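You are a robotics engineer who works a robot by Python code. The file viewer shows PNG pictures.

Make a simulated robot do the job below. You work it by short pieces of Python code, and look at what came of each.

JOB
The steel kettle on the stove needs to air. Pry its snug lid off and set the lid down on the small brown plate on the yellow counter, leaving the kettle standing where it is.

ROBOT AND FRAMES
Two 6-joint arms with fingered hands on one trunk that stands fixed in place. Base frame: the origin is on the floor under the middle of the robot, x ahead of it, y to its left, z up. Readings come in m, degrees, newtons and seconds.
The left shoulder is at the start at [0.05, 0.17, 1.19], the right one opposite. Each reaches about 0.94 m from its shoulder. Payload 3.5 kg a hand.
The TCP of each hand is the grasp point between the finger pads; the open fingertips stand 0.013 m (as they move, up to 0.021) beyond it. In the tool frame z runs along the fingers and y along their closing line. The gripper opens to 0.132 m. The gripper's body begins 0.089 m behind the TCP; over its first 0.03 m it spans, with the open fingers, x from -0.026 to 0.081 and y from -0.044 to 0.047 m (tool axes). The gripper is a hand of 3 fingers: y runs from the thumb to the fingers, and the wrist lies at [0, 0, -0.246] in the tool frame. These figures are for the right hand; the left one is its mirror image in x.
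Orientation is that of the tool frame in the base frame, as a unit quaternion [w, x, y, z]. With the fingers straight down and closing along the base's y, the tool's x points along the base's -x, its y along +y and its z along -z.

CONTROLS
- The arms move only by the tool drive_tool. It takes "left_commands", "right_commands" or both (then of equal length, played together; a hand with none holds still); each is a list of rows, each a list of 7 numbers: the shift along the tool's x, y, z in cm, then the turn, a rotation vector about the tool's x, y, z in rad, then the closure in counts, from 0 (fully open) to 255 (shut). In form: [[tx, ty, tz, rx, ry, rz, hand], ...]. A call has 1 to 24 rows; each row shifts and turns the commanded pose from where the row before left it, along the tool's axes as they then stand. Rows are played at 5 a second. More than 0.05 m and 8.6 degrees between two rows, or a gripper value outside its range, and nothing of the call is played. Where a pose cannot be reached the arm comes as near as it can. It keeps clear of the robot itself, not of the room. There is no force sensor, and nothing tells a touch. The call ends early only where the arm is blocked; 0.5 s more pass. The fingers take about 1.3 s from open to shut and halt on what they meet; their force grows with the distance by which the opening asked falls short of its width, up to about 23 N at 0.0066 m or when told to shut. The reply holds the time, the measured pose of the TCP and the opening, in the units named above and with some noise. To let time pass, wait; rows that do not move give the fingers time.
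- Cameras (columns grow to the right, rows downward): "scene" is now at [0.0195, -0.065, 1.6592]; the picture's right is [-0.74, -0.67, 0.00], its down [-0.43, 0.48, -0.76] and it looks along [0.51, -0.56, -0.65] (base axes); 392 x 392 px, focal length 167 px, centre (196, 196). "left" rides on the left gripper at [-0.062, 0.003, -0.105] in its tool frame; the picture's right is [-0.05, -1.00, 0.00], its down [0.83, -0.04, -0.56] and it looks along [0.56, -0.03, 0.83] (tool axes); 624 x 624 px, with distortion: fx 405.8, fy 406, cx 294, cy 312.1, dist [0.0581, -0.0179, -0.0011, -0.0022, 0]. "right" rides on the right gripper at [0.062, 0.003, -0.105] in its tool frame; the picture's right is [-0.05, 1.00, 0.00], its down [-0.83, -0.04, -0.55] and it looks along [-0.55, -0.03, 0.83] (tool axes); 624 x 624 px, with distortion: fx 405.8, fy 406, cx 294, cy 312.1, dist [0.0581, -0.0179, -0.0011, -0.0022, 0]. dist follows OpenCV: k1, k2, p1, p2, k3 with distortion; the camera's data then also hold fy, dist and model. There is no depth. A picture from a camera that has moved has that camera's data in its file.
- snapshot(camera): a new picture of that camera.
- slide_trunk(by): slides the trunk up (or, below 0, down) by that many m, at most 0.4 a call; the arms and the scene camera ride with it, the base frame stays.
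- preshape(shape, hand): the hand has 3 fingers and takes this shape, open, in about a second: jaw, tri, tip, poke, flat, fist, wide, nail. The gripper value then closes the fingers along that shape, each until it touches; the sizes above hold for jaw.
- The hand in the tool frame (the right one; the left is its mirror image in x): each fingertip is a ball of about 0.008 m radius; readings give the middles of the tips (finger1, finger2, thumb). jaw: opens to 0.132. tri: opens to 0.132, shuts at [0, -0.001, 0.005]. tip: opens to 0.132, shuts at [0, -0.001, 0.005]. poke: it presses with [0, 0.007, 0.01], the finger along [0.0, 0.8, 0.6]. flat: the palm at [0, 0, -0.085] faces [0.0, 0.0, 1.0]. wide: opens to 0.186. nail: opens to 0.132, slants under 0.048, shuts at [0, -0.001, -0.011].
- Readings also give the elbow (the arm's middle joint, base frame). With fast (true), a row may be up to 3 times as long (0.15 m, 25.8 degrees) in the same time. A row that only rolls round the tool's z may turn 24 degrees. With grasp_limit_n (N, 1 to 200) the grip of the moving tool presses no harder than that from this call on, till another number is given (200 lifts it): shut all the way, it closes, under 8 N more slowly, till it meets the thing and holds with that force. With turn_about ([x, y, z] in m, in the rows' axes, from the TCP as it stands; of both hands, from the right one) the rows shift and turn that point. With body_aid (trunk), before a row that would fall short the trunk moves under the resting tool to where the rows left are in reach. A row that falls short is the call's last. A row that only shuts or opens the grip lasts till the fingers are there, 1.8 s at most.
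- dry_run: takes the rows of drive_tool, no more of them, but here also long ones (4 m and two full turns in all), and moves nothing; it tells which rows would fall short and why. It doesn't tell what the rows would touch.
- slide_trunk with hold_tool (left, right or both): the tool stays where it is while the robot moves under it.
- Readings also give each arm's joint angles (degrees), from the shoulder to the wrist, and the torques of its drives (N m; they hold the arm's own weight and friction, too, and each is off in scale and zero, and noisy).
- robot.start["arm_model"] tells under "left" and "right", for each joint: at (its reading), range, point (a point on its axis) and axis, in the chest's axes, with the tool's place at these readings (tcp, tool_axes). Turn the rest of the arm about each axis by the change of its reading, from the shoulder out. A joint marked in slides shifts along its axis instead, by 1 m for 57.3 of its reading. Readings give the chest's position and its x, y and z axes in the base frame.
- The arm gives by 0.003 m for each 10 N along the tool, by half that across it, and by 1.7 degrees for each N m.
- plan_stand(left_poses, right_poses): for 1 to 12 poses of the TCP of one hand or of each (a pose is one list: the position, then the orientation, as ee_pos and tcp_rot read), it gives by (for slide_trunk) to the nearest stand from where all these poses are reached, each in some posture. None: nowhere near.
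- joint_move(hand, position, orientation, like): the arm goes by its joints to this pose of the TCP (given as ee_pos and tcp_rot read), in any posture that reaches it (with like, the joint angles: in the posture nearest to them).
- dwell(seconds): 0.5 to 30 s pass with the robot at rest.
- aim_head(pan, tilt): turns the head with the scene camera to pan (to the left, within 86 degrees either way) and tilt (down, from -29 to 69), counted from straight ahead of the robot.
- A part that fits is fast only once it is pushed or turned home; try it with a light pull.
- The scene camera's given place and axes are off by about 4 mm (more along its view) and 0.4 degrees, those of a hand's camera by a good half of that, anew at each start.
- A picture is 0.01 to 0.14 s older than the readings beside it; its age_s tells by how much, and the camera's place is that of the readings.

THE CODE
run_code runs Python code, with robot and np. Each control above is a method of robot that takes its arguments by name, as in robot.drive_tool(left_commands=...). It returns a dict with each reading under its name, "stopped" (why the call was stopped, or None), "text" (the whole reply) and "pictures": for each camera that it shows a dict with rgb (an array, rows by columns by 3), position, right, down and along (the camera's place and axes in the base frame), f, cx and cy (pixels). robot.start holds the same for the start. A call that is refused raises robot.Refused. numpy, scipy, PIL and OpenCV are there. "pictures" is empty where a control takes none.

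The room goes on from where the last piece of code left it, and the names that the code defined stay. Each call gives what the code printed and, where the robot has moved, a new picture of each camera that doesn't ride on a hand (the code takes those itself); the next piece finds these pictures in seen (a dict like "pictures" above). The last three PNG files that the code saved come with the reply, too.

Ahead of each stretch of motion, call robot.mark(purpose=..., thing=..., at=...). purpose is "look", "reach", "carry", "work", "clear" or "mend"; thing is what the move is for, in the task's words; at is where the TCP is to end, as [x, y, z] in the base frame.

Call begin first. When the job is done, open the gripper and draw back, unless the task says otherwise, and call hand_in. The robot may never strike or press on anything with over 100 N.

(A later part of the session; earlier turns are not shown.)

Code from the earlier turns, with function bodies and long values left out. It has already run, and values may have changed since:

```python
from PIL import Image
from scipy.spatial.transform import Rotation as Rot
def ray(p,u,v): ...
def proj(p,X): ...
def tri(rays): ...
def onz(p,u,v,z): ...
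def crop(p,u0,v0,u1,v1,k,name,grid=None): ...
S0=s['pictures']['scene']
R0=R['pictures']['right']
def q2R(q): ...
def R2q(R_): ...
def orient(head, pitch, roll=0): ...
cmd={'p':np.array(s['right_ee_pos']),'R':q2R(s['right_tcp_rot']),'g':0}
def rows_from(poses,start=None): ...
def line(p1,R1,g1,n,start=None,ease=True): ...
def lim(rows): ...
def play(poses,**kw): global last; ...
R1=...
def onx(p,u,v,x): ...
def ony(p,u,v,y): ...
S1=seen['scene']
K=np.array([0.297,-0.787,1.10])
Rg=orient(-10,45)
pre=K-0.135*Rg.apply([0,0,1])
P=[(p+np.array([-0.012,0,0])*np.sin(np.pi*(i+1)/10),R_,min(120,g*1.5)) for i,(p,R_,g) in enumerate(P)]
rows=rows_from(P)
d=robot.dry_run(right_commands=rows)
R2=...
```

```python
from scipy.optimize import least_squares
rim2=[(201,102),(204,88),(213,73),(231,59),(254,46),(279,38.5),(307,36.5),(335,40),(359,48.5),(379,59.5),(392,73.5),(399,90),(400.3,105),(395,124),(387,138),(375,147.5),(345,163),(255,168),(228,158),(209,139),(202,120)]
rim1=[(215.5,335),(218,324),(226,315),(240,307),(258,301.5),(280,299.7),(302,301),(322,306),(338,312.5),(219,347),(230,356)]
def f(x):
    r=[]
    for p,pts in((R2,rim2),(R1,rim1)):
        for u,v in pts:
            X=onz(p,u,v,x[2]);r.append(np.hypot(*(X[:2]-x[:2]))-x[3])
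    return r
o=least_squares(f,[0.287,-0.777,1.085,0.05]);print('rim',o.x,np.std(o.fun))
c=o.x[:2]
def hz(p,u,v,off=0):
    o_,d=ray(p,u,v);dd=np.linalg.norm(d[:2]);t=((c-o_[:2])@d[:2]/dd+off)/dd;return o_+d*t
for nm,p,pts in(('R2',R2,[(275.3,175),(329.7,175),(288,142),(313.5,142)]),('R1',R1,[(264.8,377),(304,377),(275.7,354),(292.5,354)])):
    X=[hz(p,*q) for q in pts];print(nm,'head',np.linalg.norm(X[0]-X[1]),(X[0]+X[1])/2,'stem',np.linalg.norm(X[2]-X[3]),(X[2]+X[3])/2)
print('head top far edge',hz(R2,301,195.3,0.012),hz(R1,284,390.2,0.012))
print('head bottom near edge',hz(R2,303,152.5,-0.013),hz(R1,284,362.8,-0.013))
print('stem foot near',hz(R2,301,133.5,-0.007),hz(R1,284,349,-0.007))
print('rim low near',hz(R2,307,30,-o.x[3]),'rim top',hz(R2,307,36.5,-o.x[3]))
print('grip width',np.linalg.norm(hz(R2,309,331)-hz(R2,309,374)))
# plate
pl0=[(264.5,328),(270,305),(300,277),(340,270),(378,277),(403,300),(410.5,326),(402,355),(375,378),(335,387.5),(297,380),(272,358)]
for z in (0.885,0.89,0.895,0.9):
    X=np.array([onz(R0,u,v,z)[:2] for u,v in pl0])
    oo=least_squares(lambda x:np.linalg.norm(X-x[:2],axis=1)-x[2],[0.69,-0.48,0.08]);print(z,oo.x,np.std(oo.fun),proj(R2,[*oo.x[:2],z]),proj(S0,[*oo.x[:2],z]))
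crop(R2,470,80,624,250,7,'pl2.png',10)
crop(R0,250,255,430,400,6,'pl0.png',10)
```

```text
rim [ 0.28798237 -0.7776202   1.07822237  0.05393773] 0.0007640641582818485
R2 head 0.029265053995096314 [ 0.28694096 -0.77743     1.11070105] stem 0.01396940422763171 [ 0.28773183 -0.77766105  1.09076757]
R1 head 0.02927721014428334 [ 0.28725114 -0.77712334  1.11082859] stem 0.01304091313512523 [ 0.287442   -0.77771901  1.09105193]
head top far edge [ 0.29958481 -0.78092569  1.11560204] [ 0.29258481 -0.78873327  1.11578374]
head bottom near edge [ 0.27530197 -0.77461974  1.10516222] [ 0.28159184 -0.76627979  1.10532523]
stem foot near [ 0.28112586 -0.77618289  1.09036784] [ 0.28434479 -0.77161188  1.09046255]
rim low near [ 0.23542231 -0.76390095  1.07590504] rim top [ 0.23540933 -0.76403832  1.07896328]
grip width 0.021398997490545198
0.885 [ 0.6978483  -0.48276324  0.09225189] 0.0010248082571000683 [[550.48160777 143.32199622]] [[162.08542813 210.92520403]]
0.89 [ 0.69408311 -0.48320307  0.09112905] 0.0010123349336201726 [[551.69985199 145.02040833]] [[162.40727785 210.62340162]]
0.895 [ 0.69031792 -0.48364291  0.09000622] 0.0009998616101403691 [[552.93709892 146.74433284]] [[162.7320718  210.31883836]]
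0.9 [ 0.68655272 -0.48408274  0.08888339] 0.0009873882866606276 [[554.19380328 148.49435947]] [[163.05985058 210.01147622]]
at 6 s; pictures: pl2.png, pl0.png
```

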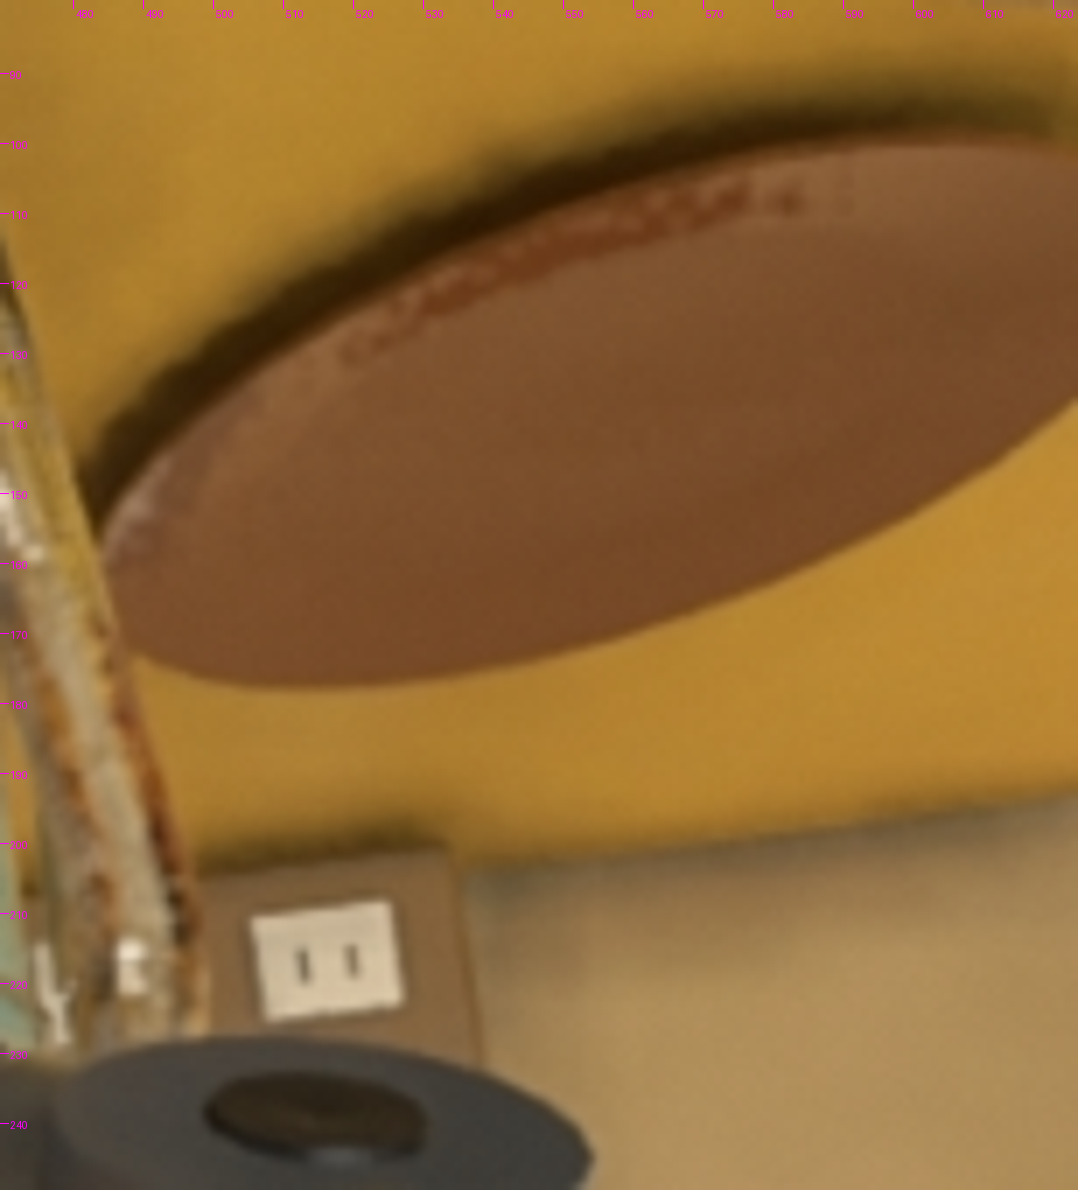

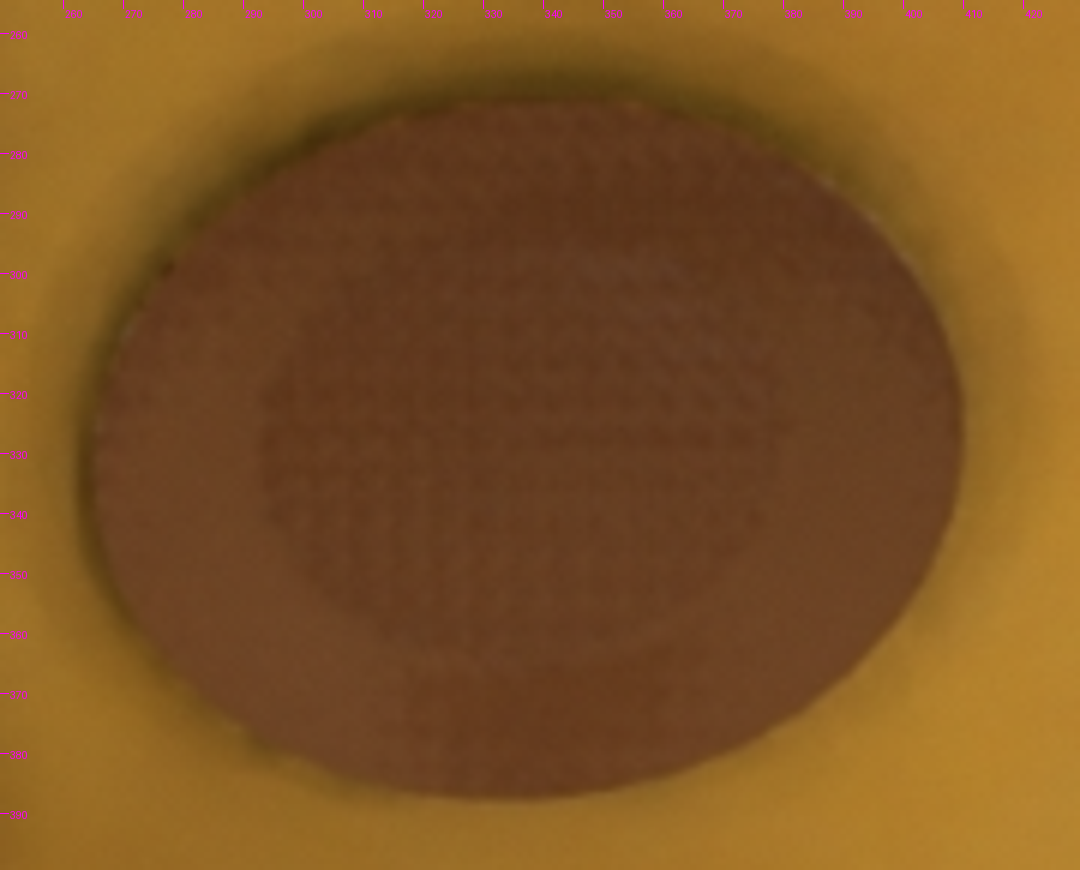

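```python
def sync(r):
    cmd.update(p=np.array(r['right_ee_pos']),R=q2R(r['right_tcp_rot']))
sync(last)
Rg=orient(-10,45);zt=Rg.apply([0,0,1])
M=np.array([0.2872,-0.7773,1.1085]);G=M-0.005*zt
P=line(G-0.03*zt,Rg,150,7)
rows=rows_from(P);print(lim(rows))
d=robot.dry_run(right_commands=rows_from(line(G,Rg,150,7)));print(d['text'])
if 'every row is in reach' in d['text']:
    robot.mark(purpose='reach',thing='kettle lid',at=list(map(float,G)))
    play(P)
    print(last['right_fingertips'])
    R3=robot.snapshot(camera='right')['pictures']['right']
    from PIL import ImageDraw
    def overlay(p,r,name,pts=()):
        im=Image.fromarray(p['rgb']).resize((1248,1248),Image.BICUBIC);dr=ImageDraw.Draw(im)
        Rm=q2R(r['right_tcp_rot']);pm=np.array(r['right_ee_pos'])
        for t in r['right_fingertips']:
            X=pm+Rm.apply(t);n=X-p['position'];n/=np.linalg.norm(n);a=np.cross(n,[0,0,1]);a/=np.linalg.norm(a);b=np.cross(n,a)
            uv=proj(p,[X+0.008*(a*np.cos(w)+b*np.sin(w)) for w in np.linspace(0,6.28,30)])*2+.5
            dr.line([tuple(q) for q in uv],fill=(0,255,0))
        for C,rad in pts:
            uv=proj(p,[np.array(C)+rad*np.array([np.cos(w),np.sin(w),0]) for w in np.linspace(0,6.283,60)])*2+.5
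            dr.line([tuple(q) for q in uv],fill=(255,0,255))
        im.save(name)
    overlay(R3,last,'r3.png',[([0.2872,-0.7773,1.113],0.0146),([0.2872,-0.7773,1.108],0.0146),([0.2879,-0.7776,1.0782],0.054)])
```

```text
(np.float64(1.608075625567719), np.float64(0.038165698304995686))
every row is in reach
right fingertips at the last pose, as now bent (base frame): [[0.284, -0.735, 1.098], [0.301, -0.738, 1.115], [0.278, -0.821, 1.107]]
stopped None t 8.3 pos [ 0.2614 -0.7728  1.1309] err mm [-1.4  0.2 -2.3] rot err [ 0.13 -0.11  0.37] w 0.0554
 q [86.1, 101.4, 0.0, 9.5, 43.6, -88.8, -162.5] tau [0.36, 11.16, -0.55, 3.77, 0.92, 0.12, 0.07] chest [0.0016, -0.0006, 1.1894]
[[0.0122, 0.0366, 0.0058], [-0.0121, 0.036, 0.005], [0.0001, -0.0373, 0.0045]]
at 8 s; pictures: scene, r3.png
```

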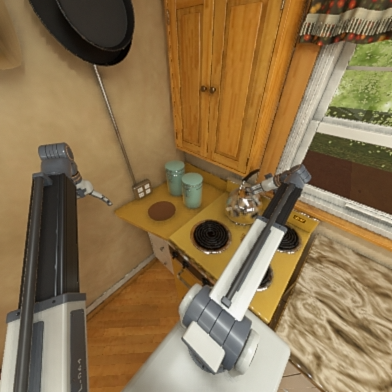

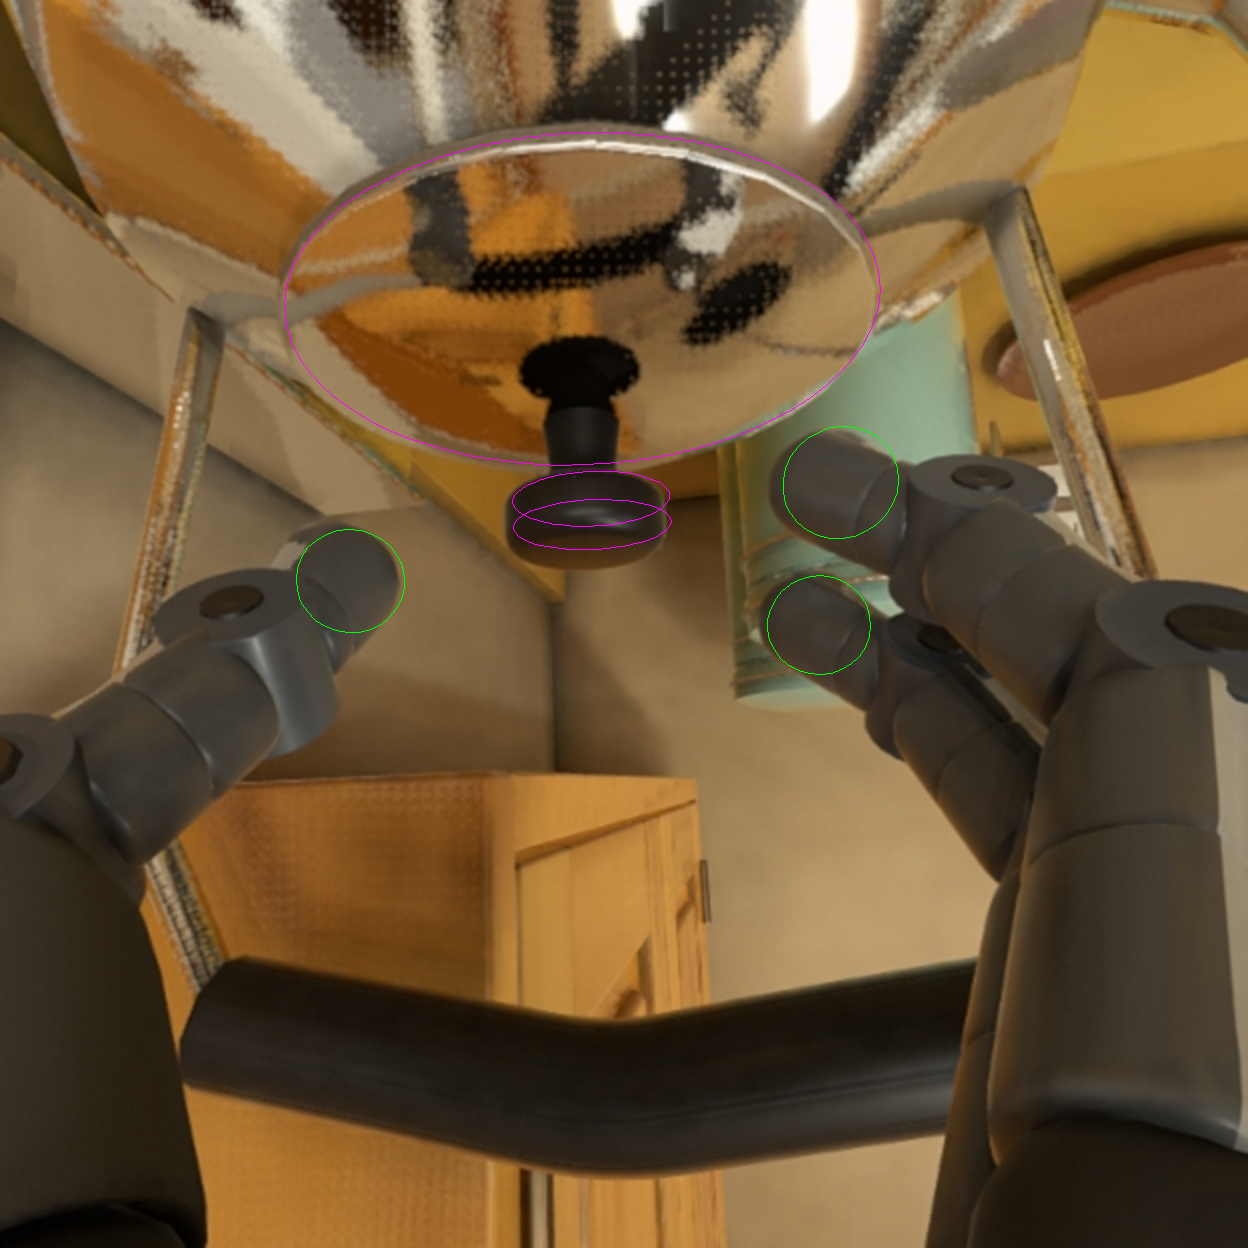

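```python
sync(last)
G=np.array([0.2872,-0.7776,1.1092])-0.005*zt
P=line(G,Rg,160,4)
robot.mark(purpose='reach',thing='kettle lid',at=list(map(float,G)))
play(P)
r_open=last
R4=robot.snapshot(camera='right')['pictures']['right']
e=np.array(last['right_ee_pos'])-G
if np.abs(e).max()<0.0022:
    play([(cmd['p'],cmd['R'],255),(cmd['p'],cmd['R'],255)])
    print(last['right_fingertips'])
    r_shut=last
    R5=robot.snapshot(camera='right')['pictures']['right']
    overlay(R5,last,'r5.png',[([0.2879,-0.7776,1.0782],0.054)])
overlay(R4,r_open,'r4.png',[([0.2879,-0.7776,1.0782],0.054)])
```

```text
stopped None t 9.5 pos [ 0.2835 -0.778   1.1134] err mm [-0.2 -1.   0.7] rot err [-0.17  0.28 -0.02] w 0.0493
 q [83.8, 99.8, 0.0, 9.6, 42.7, -85.6, -161.8] tau [0.24, 10.48, -0.46, 3.22, 0.92, 0.18, -0.02] chest [0.0017, -0.0006, 1.1894]
stopped None t 11.2 pos [ 0.2846 -0.7783  1.1145] err mm [ 0.9 -1.3  1.8] rot err [-0.13  0.28 -0.13] w 0.0258
 q [83.8, 99.8, 0.0, 9.6, 42.7, -85.7, -161.7] tau [0.91, 10.02, -0.51, 4.54, 0.19, 0.31, 0.02] chest [0.0016, -0.0002, 1.1894]
[[0.0117, 0.0215, 0.0055], [-0.0118, 0.021, 0.0049], [-0.0001, -0.0232, 0.0043]]
at 11 s; pictures: scene, r5.png, r4.png
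```

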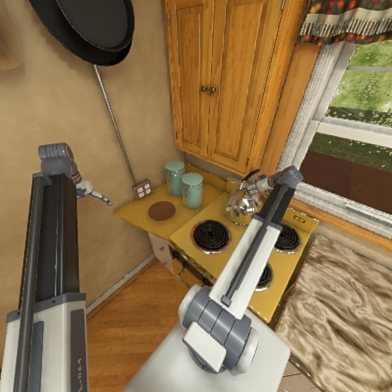

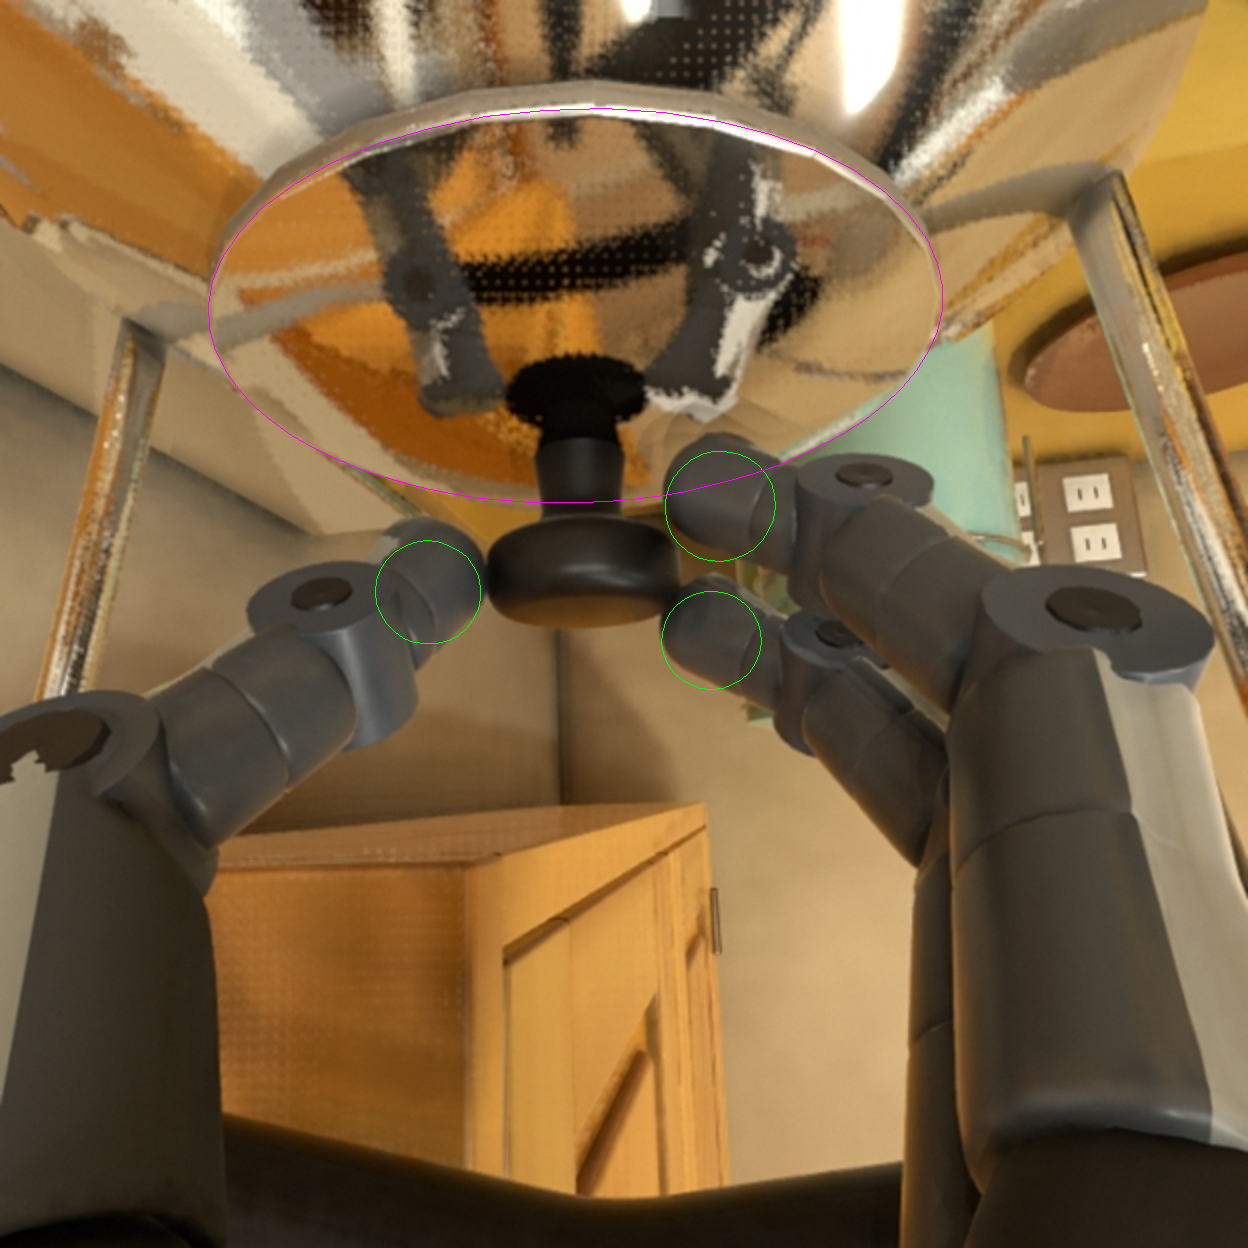

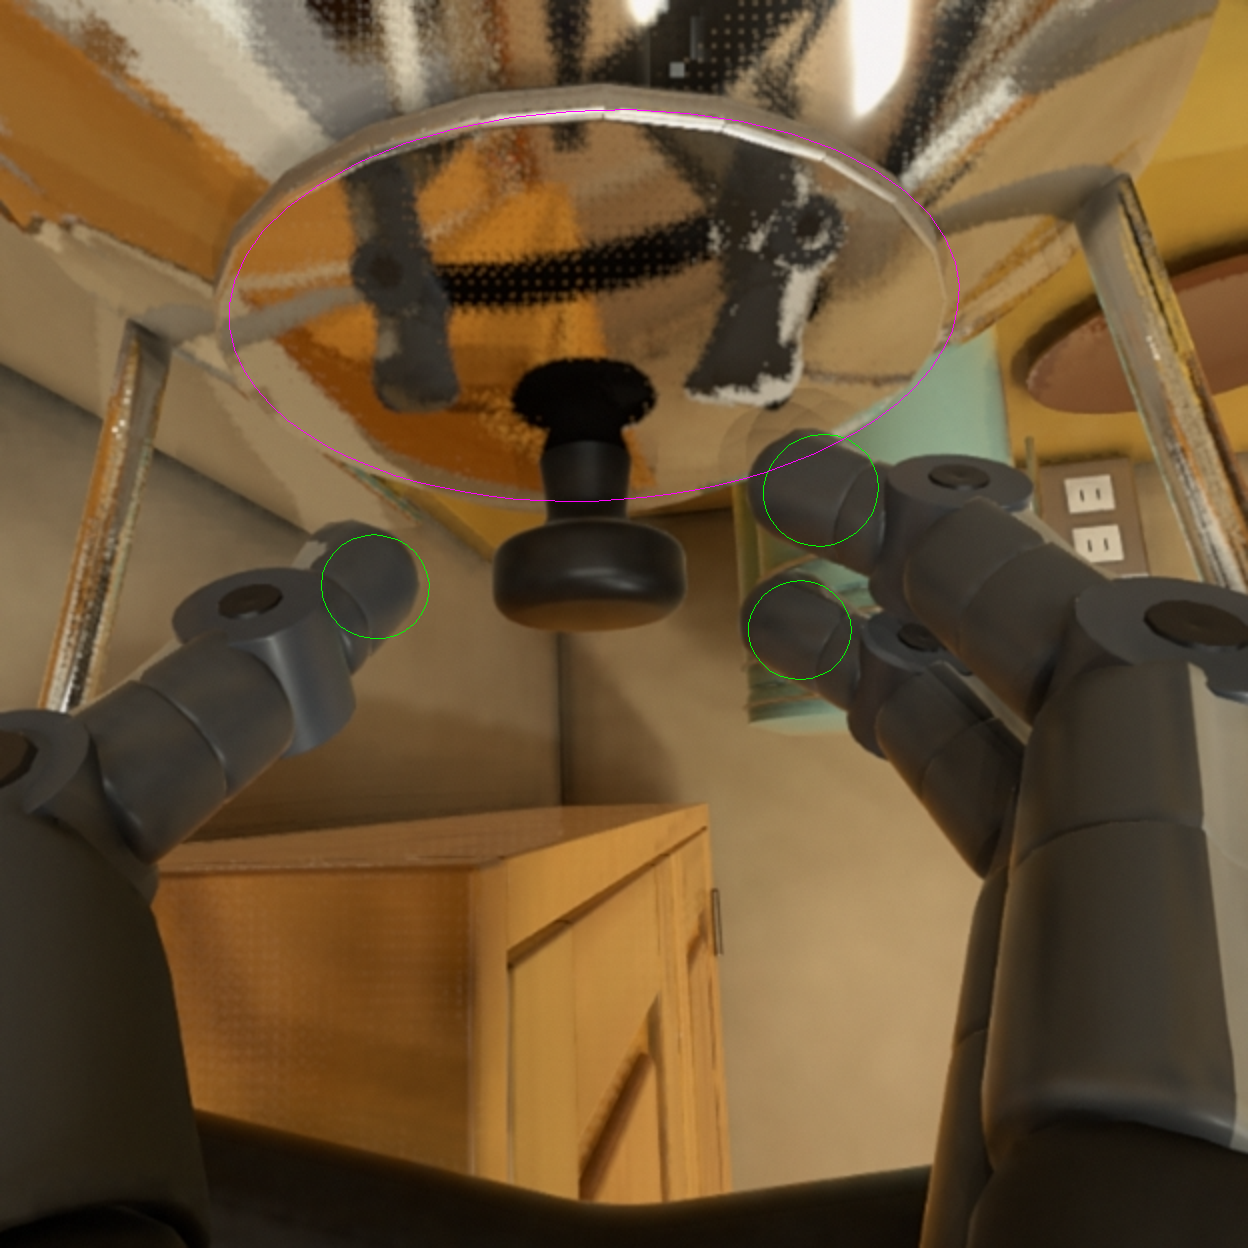

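```python
h=np.radians(-10);hv=np.array([np.cos(h),np.sin(h),0]);yh=np.array([-np.sin(h),np.cos(h),0])
C0=np.array([0.2879,-0.7778,1.076]);piv=C0-0.054*hv
p_g,R_g=cmd['p'].copy(),cmd['R']
def pry(th,dz,back=0):
    Q=Rot.from_rotvec(-np.radians(th)*yh)
    return (piv+Q.apply(p_g-piv)+[0,0,dz]-back*hv,Q*R_g,255)
robot.mark(purpose='work',thing='kettle lid',at=list(map(float,pry(4,0.005)[0])))
play([pry(4*u,0.005*u) for u in np.linspace(0,1,7)[1:]])
print(last['right_fingertips'])
R6=robot.snapshot(camera='right')['pictures']['right']
overlay(R6,last,'r6.png',[([0.2879,-0.7776,1.0782],0.054)])
for nm,p in (('R5',R5),('R6',R6)):
    print(nm,proj(p,[[0.2899,-0.6985,1.057],[0.3126,-0.8046,1.1563]])*2)
```

```text
stopped None t 12.9 pos [ 0.2823 -0.7778  1.1202] err mm [ 1.2 -1.3 -0.9] rot err [-0.13  0.26  0.09] w 0.0212
 q [85.2, 99.3, 0.0, 9.3, 46.9, -85.0, -163.3] tau [0.44, 10.66, -0.46, 3.14, 1.24, 0.19, 0.01] chest [0.0016, -0.0007, 1.1893]
[[0.0117, 0.0114, 0.0043], [-0.0113, 0.0183, 0.0036], [-0.0006, -0.0185, 0.0028]]
R5 [[1100.2780983   183.25172585]
 [ 475.46636868  873.35225555]]
R6 [[1105.9651451   130.42136341]
 [ 491.65209674  806.91738027]]
at 13 s; pictures: scene, r6.png
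```

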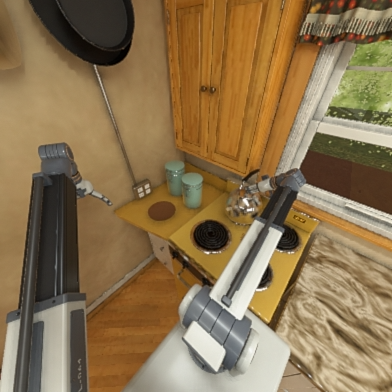

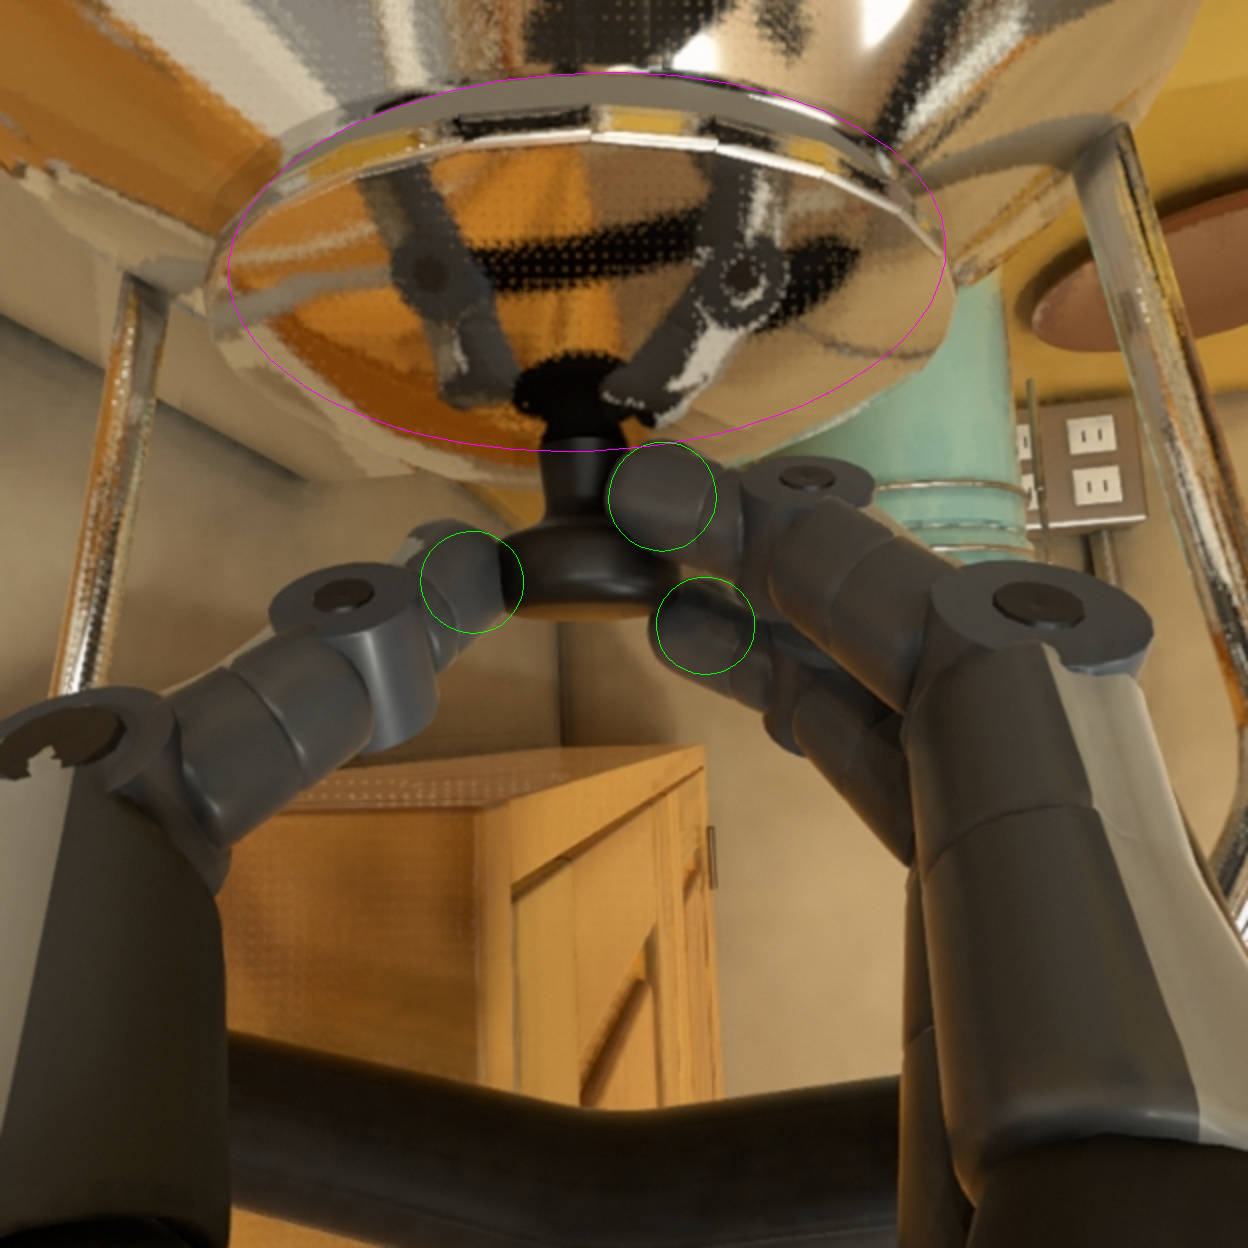

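```python
crop(R6,200,170,420,350,6,'g6.png',10)
crop(R6,90,15,490,260,3,'l6.png',10)
R6b=robot.snapshot(camera='right')['pictures']['right']
print(np.abs(R6b['rgb'].astype(int)-R6['rgb']).mean())
```

```text
2.99216609823581
at 13 s; pictures: g6.png, l6.png
```

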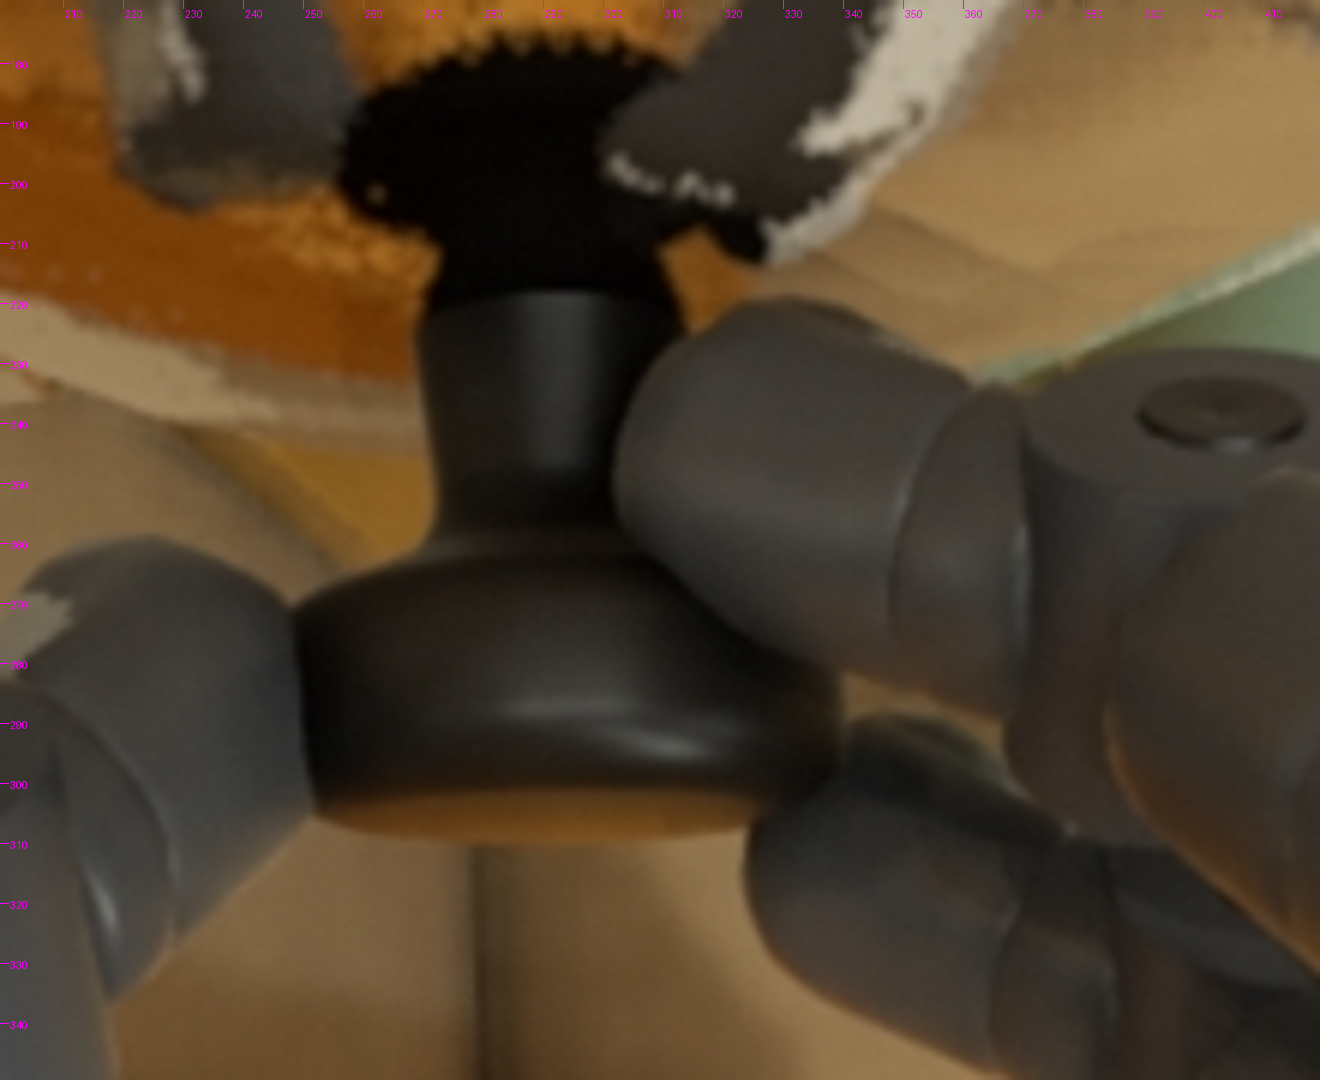

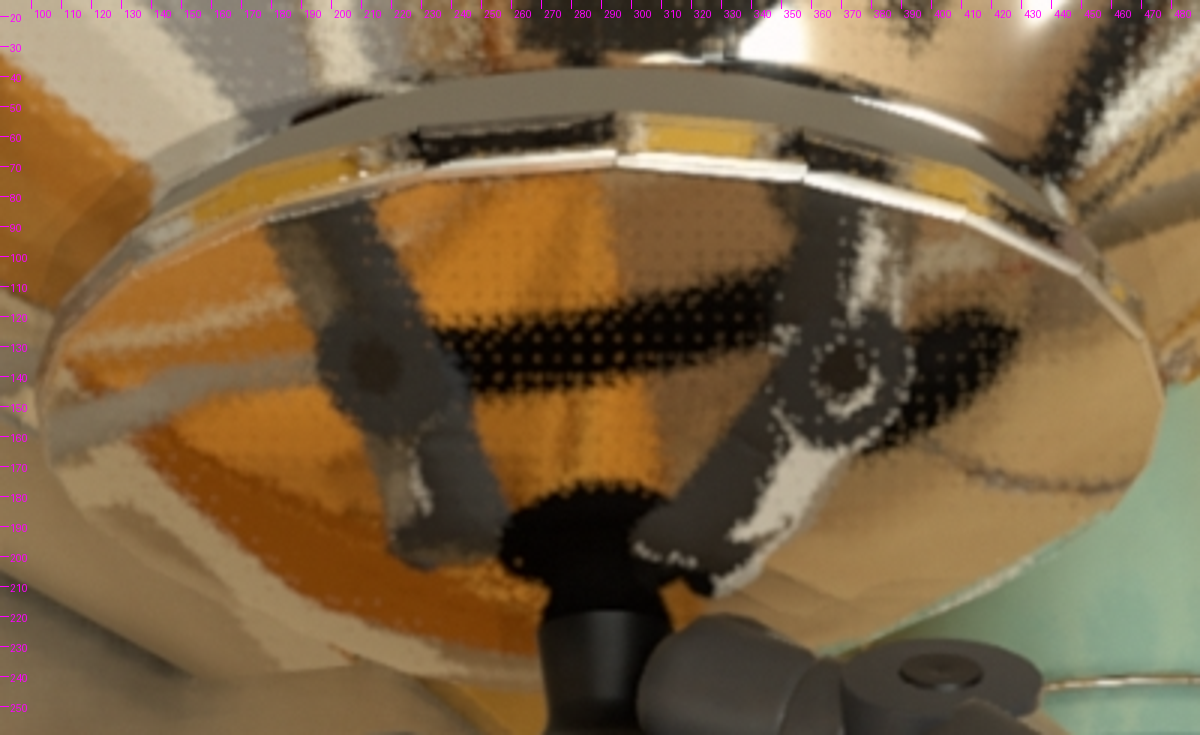

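```python
def fitlid(p,rim,knob,x0):
    # centre of rim circle and tilt; knob head centre 0.0322 up the axis
    def f(x):
        n=Rot.from_rotvec([x[3],x[4],0]).apply([0,0,1]);r=[]
        for u,v in rim:
            o_,d=ray(p,u,v);X=o_+d*((x[:3]-o_)@n)/(d@n);r.append(np.linalg.norm(X-x[:3])-0.054)
        o_,d=ray(p,*knob);r+=list(2*np.cross(x[:3]+0.0322*n-o_,d))
        return r
    o=least_squares(f,[*x0,0,0]);n=Rot.from_rotvec([o.x[3],o.x[4],0]).apply([0,0,1])
    return o.x[:3],n,np.std(o.fun)
print(fitlid(R6,[(103,150),(110,125),(135,101),(178,84),(230,72),(295,67),(358,73),(412,86),(450,104),(472,128),(477,150),(462,184),(105,168),(135,197),(180,222)],(293.5,285.5),[0.287,-0.777,1.083]))
robot.mark(purpose='work',thing='kettle lid',at=list(map(float,cmd['p']+[0,0,0.015])))
play(line(cmd['p']+[0,0,0.015],cmd['R'],255,5))
print(last['right_fingertips'])
R7=robot.snapshot(camera='right')['pictures']['right']
overlay(R7,last,'r7.png',[([0.2879,-0.7776,1.076],0.054)])
print(proj(R7,[[0.2899,-0.6985,1.057],[0.3126,-0.8046,1.1563]])*2)
```

```text
(array([ 0.28445098, -0.77796921,  1.08604902]), array([ 0.01146119, -0.02714233,  0.99956587]), np.float64(0.0004638878192677044))
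stopped None t 14.4 pos [ 0.2821 -0.7784  1.1369] err mm [ 1.  -1.9  0.8] rot err [-0.13  0.26  0.09] w 0.0148
 q [85.2, 100.9, 0.0, 9.6, 46.8, -86.1, -162.1] tau [0.48, 10.71, -0.66, 3.6, 1.2, 0.16, -0.04] chest [0.0017, -0.0007, 1.1893]
[[0.0123, 0.006, 0.0034], [-0.0113, 0.0157, 0.0055], [0.0003, -0.0133, 0.0022]]
[[1106.65708156   30.64330082]
 [ 493.06503867  727.43369845]]
at 14 s; pictures: scene, r7.png
```

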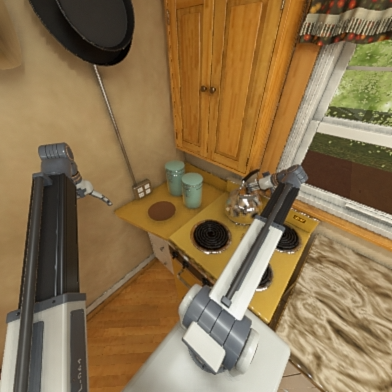

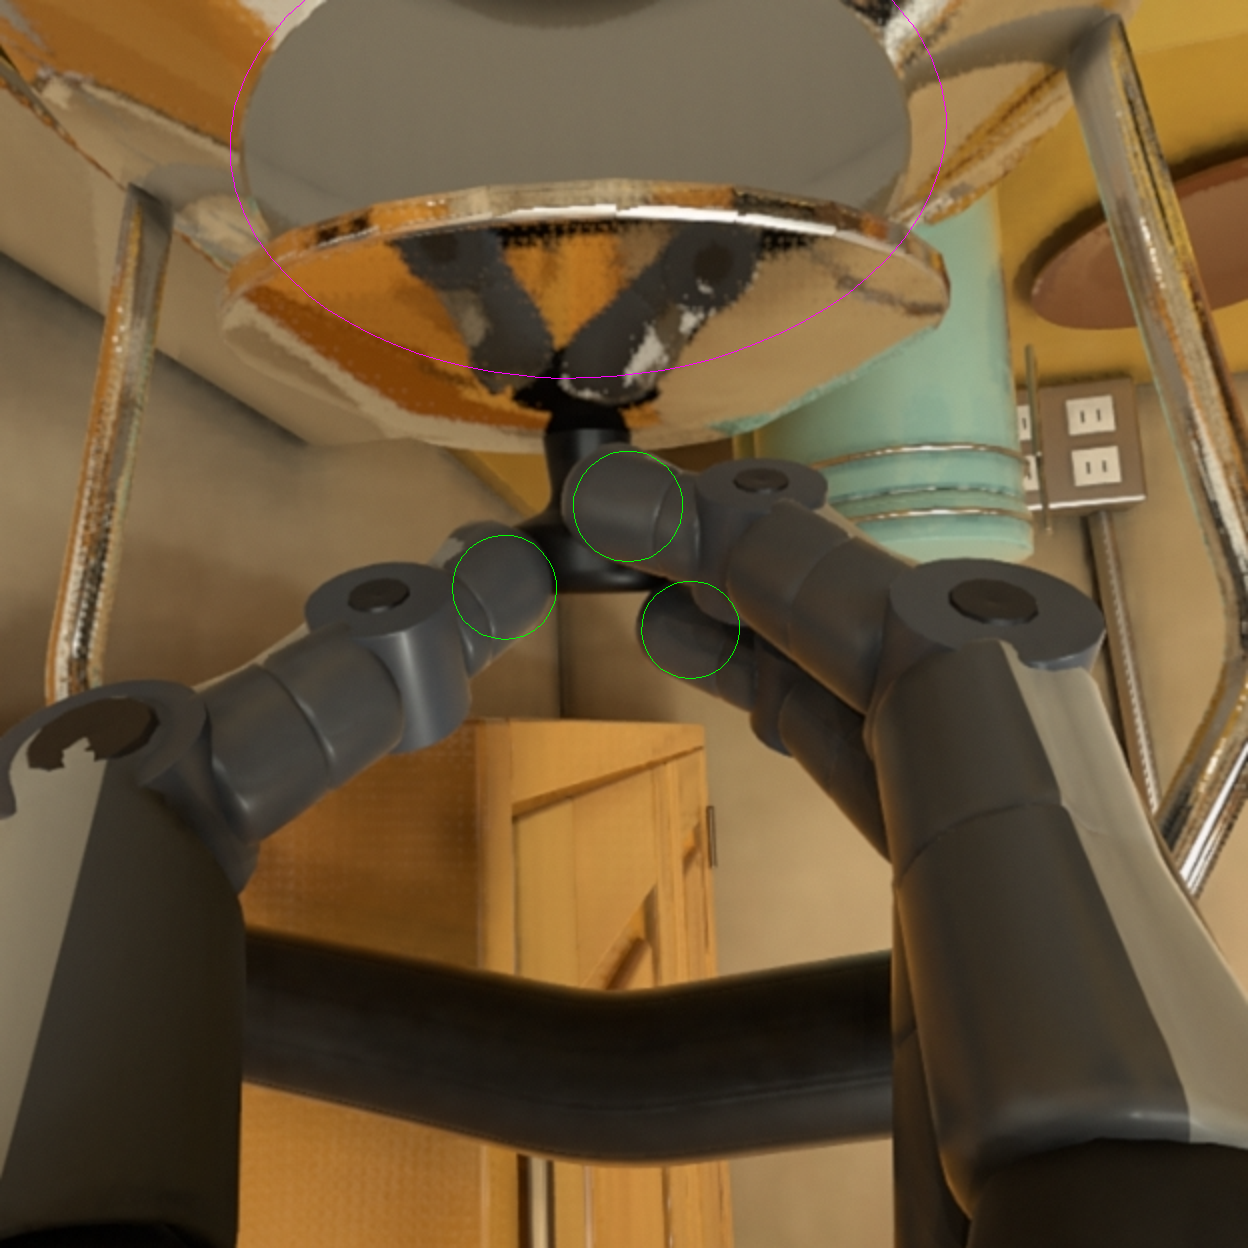

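```python
r=robot.snapshot(camera='right');print(r['text'],r['taken'])
R7b=r['pictures']['right']
crop(R7b,200,170,420,350,6,'g7.png',10)
crop(R7b,90,60,490,260,3,'l7.png',10)
print(np.abs(R7b['rgb'].astype(int)-R7['rgb']).mean())
```

```text
taken 
7.424967126890204
at 14 s; pictures: g7.png, l7.png
```

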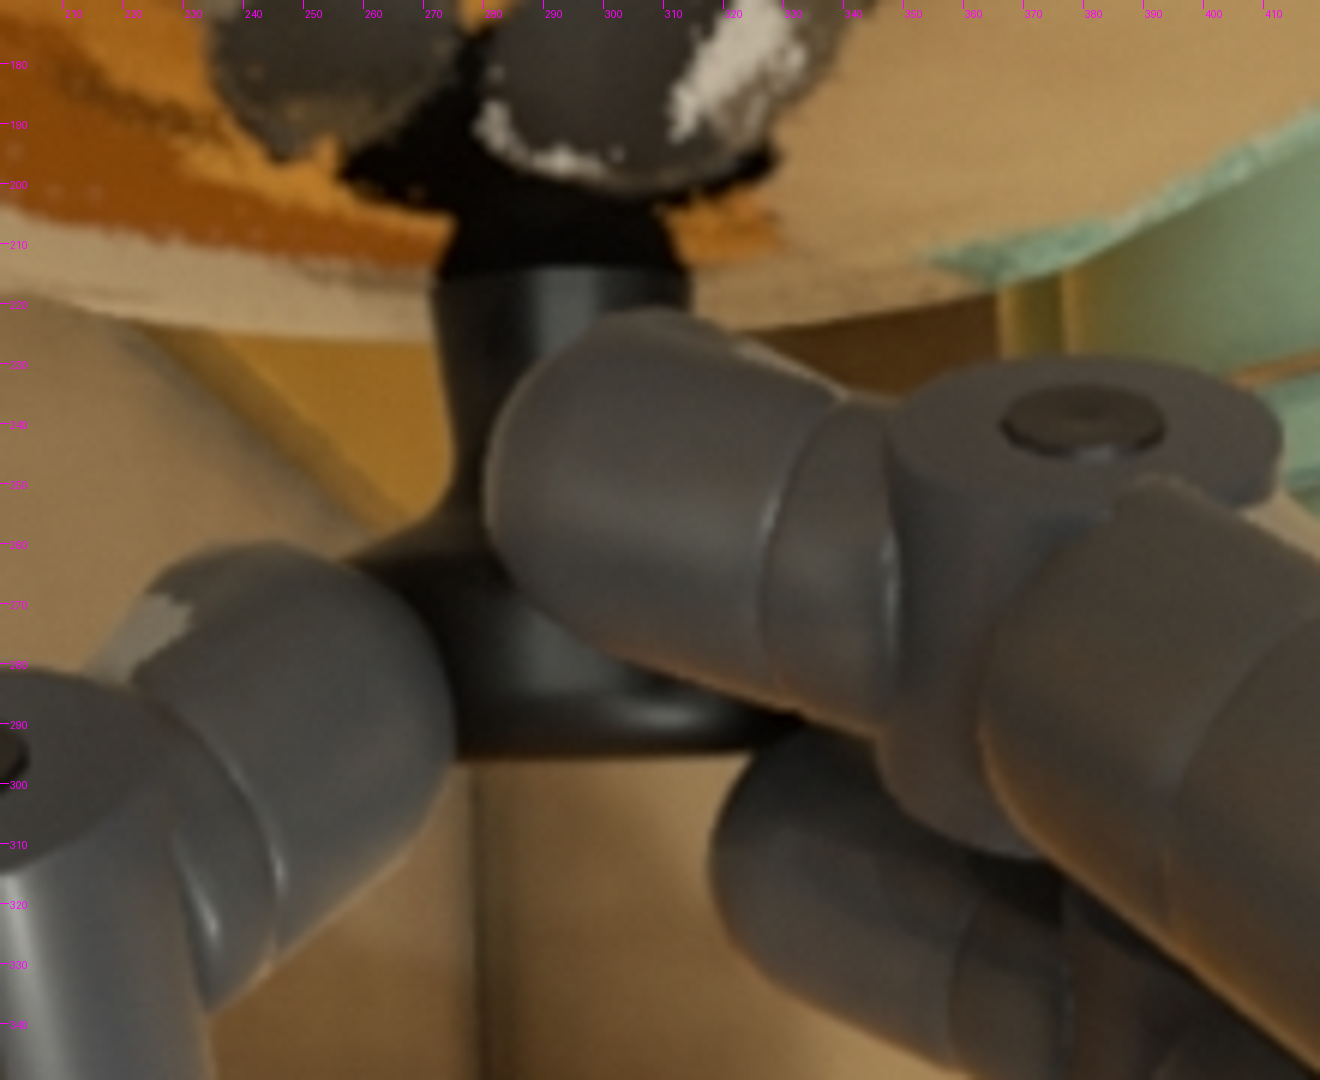

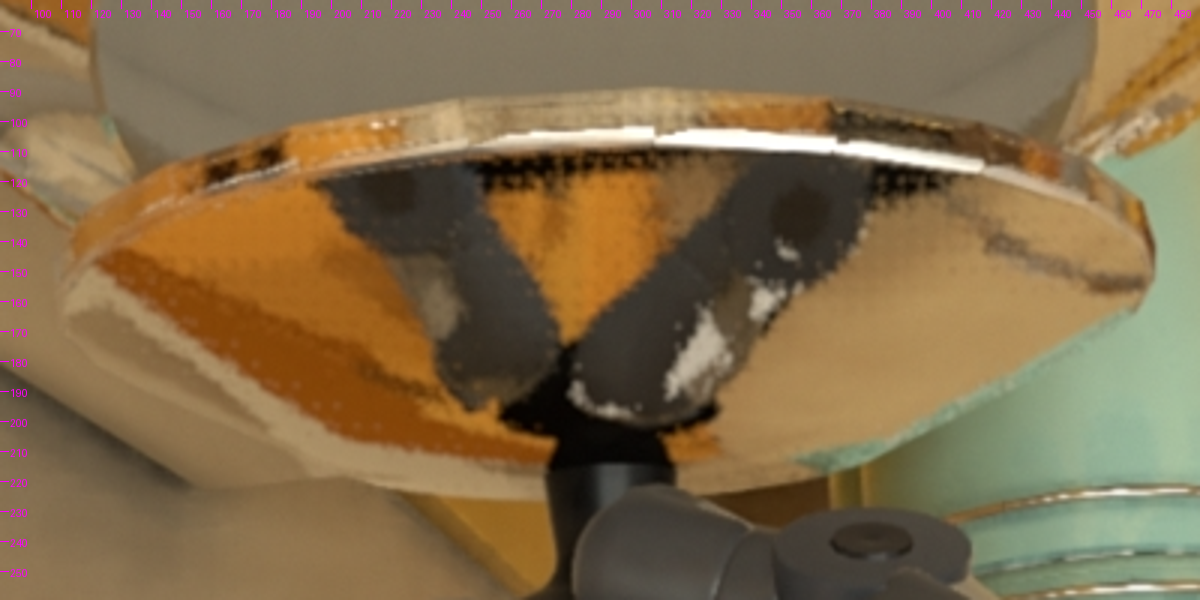

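```python
rim7=[(110,156),(122,143),(148,130),(188,118),(245,109),(308,105),(368,109),(418,116),(452,127),(470,138),(474,149),(469,162),(112,168)]
c7,n7,e7=fitlid(R7b,rim7,(294,277),[0.287,-0.777,1.1]);print(c7,n7,e7,np.degrees(np.arccos(n7[2])))
pm=np.array(last['right_ee_pos']);Rm=q2R(last['right_tcp_rot'])
kn=c7+0.0322*n7
ex=hv-n7*(hv@n7);ex/=np.linalg.norm(ex);ey=np.cross(n7,ex)
print('knob',kn,'in tool',Rm.inv().apply(kn-pm))
for t in last['right_fingertips']:
    X=pm+Rm.apply(t)-kn;print(np.round(np.array([X@ex,X@ey,X@n7])*1000,1))
print('first grip')
pm5=np.array(r_shut['right_ee_pos']);Rm5=q2R(r_shut['right_tcp_rot'])
for t in r_shut['right_fingertips']:
    X=pm5+Rm5.apply(t)-np.array([0.2872,-0.7776,1.1105]);print(np.round(np.array([X@hv,X@yh,X[2]])*1000,1))
print(R7['age_s'],R7b['age_s'],R7['position'],R7b['position'])
a=np.abs(R7b['rgb'].astype(int)-R7['rgb']).mean(2);Image.fromarray(np.clip(a*5,0,255).astype(np.uint8)).save('diff.png')
```

```text
[ 0.28758202 -0.7791988   1.09676   ] [ 0.1977222  -0.04627295  0.97916533] 0.000278504787159233 11.71622944420182
knob [ 0.29394867 -0.78068878  1.12828912] in tool [-0.00147604 -0.00018991  0.01474998]
[-16.7   6.1  -6.5]
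[-3.2 16.1 12.9]
[-11.8 -13.    4.8]
first grip
[-6.8 20.3 -8.2]
[ 9.4 19.8  8.8]
[  0.6 -24.4   1.1]
0.047 0.047 [ 0.1632 -0.7542  1.1578] [ 0.1632 -0.7542  1.1578]
at 14 s; pictures: diff.png
```

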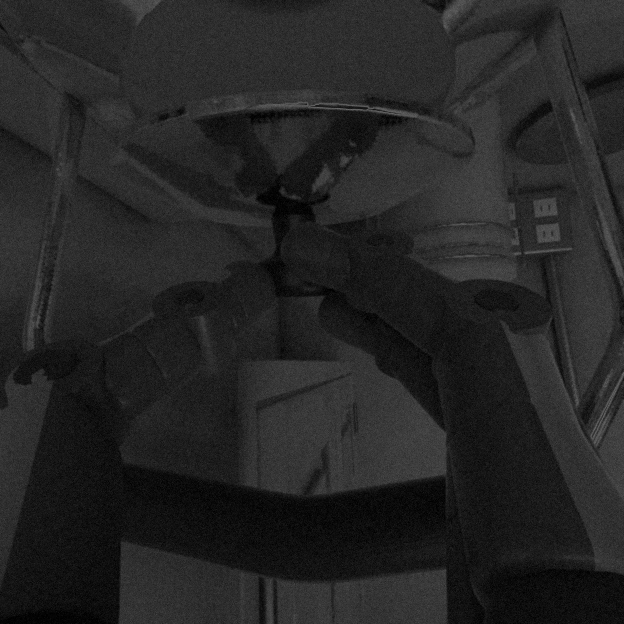

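```python
ax=np.cross(n7,[0,0,1]);rv=ax/np.linalg.norm(ax)*np.arccos(n7[2])
Ct=np.array([0.2876,-0.7777,1.0790])
off=cmd['p']-pm
p0,R0c=cmd['p'].copy(),cmd['R']
P=[]
for u in (0.2,0.48,0.75,0.92,1.0):
    Q=Rot.from_rotvec(rv*u*0.9)
    P.append((c7+(Ct-c7)*u+Q.apply(pm-c7)+off,Q*R0c,255))
rows=rows_from(P);print(lim(rows),P[-1][0])
d=robot.dry_run(right_commands=rows);print(d['text'])
if 'every row is in reach' in d['text']:
    robot.mark(purpose='mend',thing='kettle lid',at=list(map(float,P[-1][0])))
    play(P)
    print(last['right_fingertips'])
    R8=robot.snapshot(camera='right')['pictures']['right']
    overlay(R8,last,'r8.png',[([0.2879,-0.7776,1.0782],0.054)])
```

```text
(np.float64(0.58089530630411), np.float64(2.9524898199388696)) [ 0.27403159 -0.77336861  1.11666777]
every row is in reach
right fingertips at the last pose, as now bent (base frame): [[0.271, -0.768, 1.105], [0.287, -0.76, 1.125], [0.273, -0.788, 1.117]]
stopped None t 15.7 pos [ 0.2738 -0.7748  1.1178] err mm [-0.2 -1.4  1.1] rot err [ 0.18  0.1  -0.1 ] w 0.0137
 q [88.5, 95.5, 0.0, 8.5, 58.1, -82.6, -169.7] tau [0.4, 10.65, -0.36, 2.32, 1.33, 0.05, 0.01] chest [0.0016, -0.0007, 1.1894]
[[0.0123, 0.006, 0.0034], [-0.0113, 0.0157, 0.0055], [0.0003, -0.0133, 0.0022]]
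at 16 s; pictures: scene, r8.png
```

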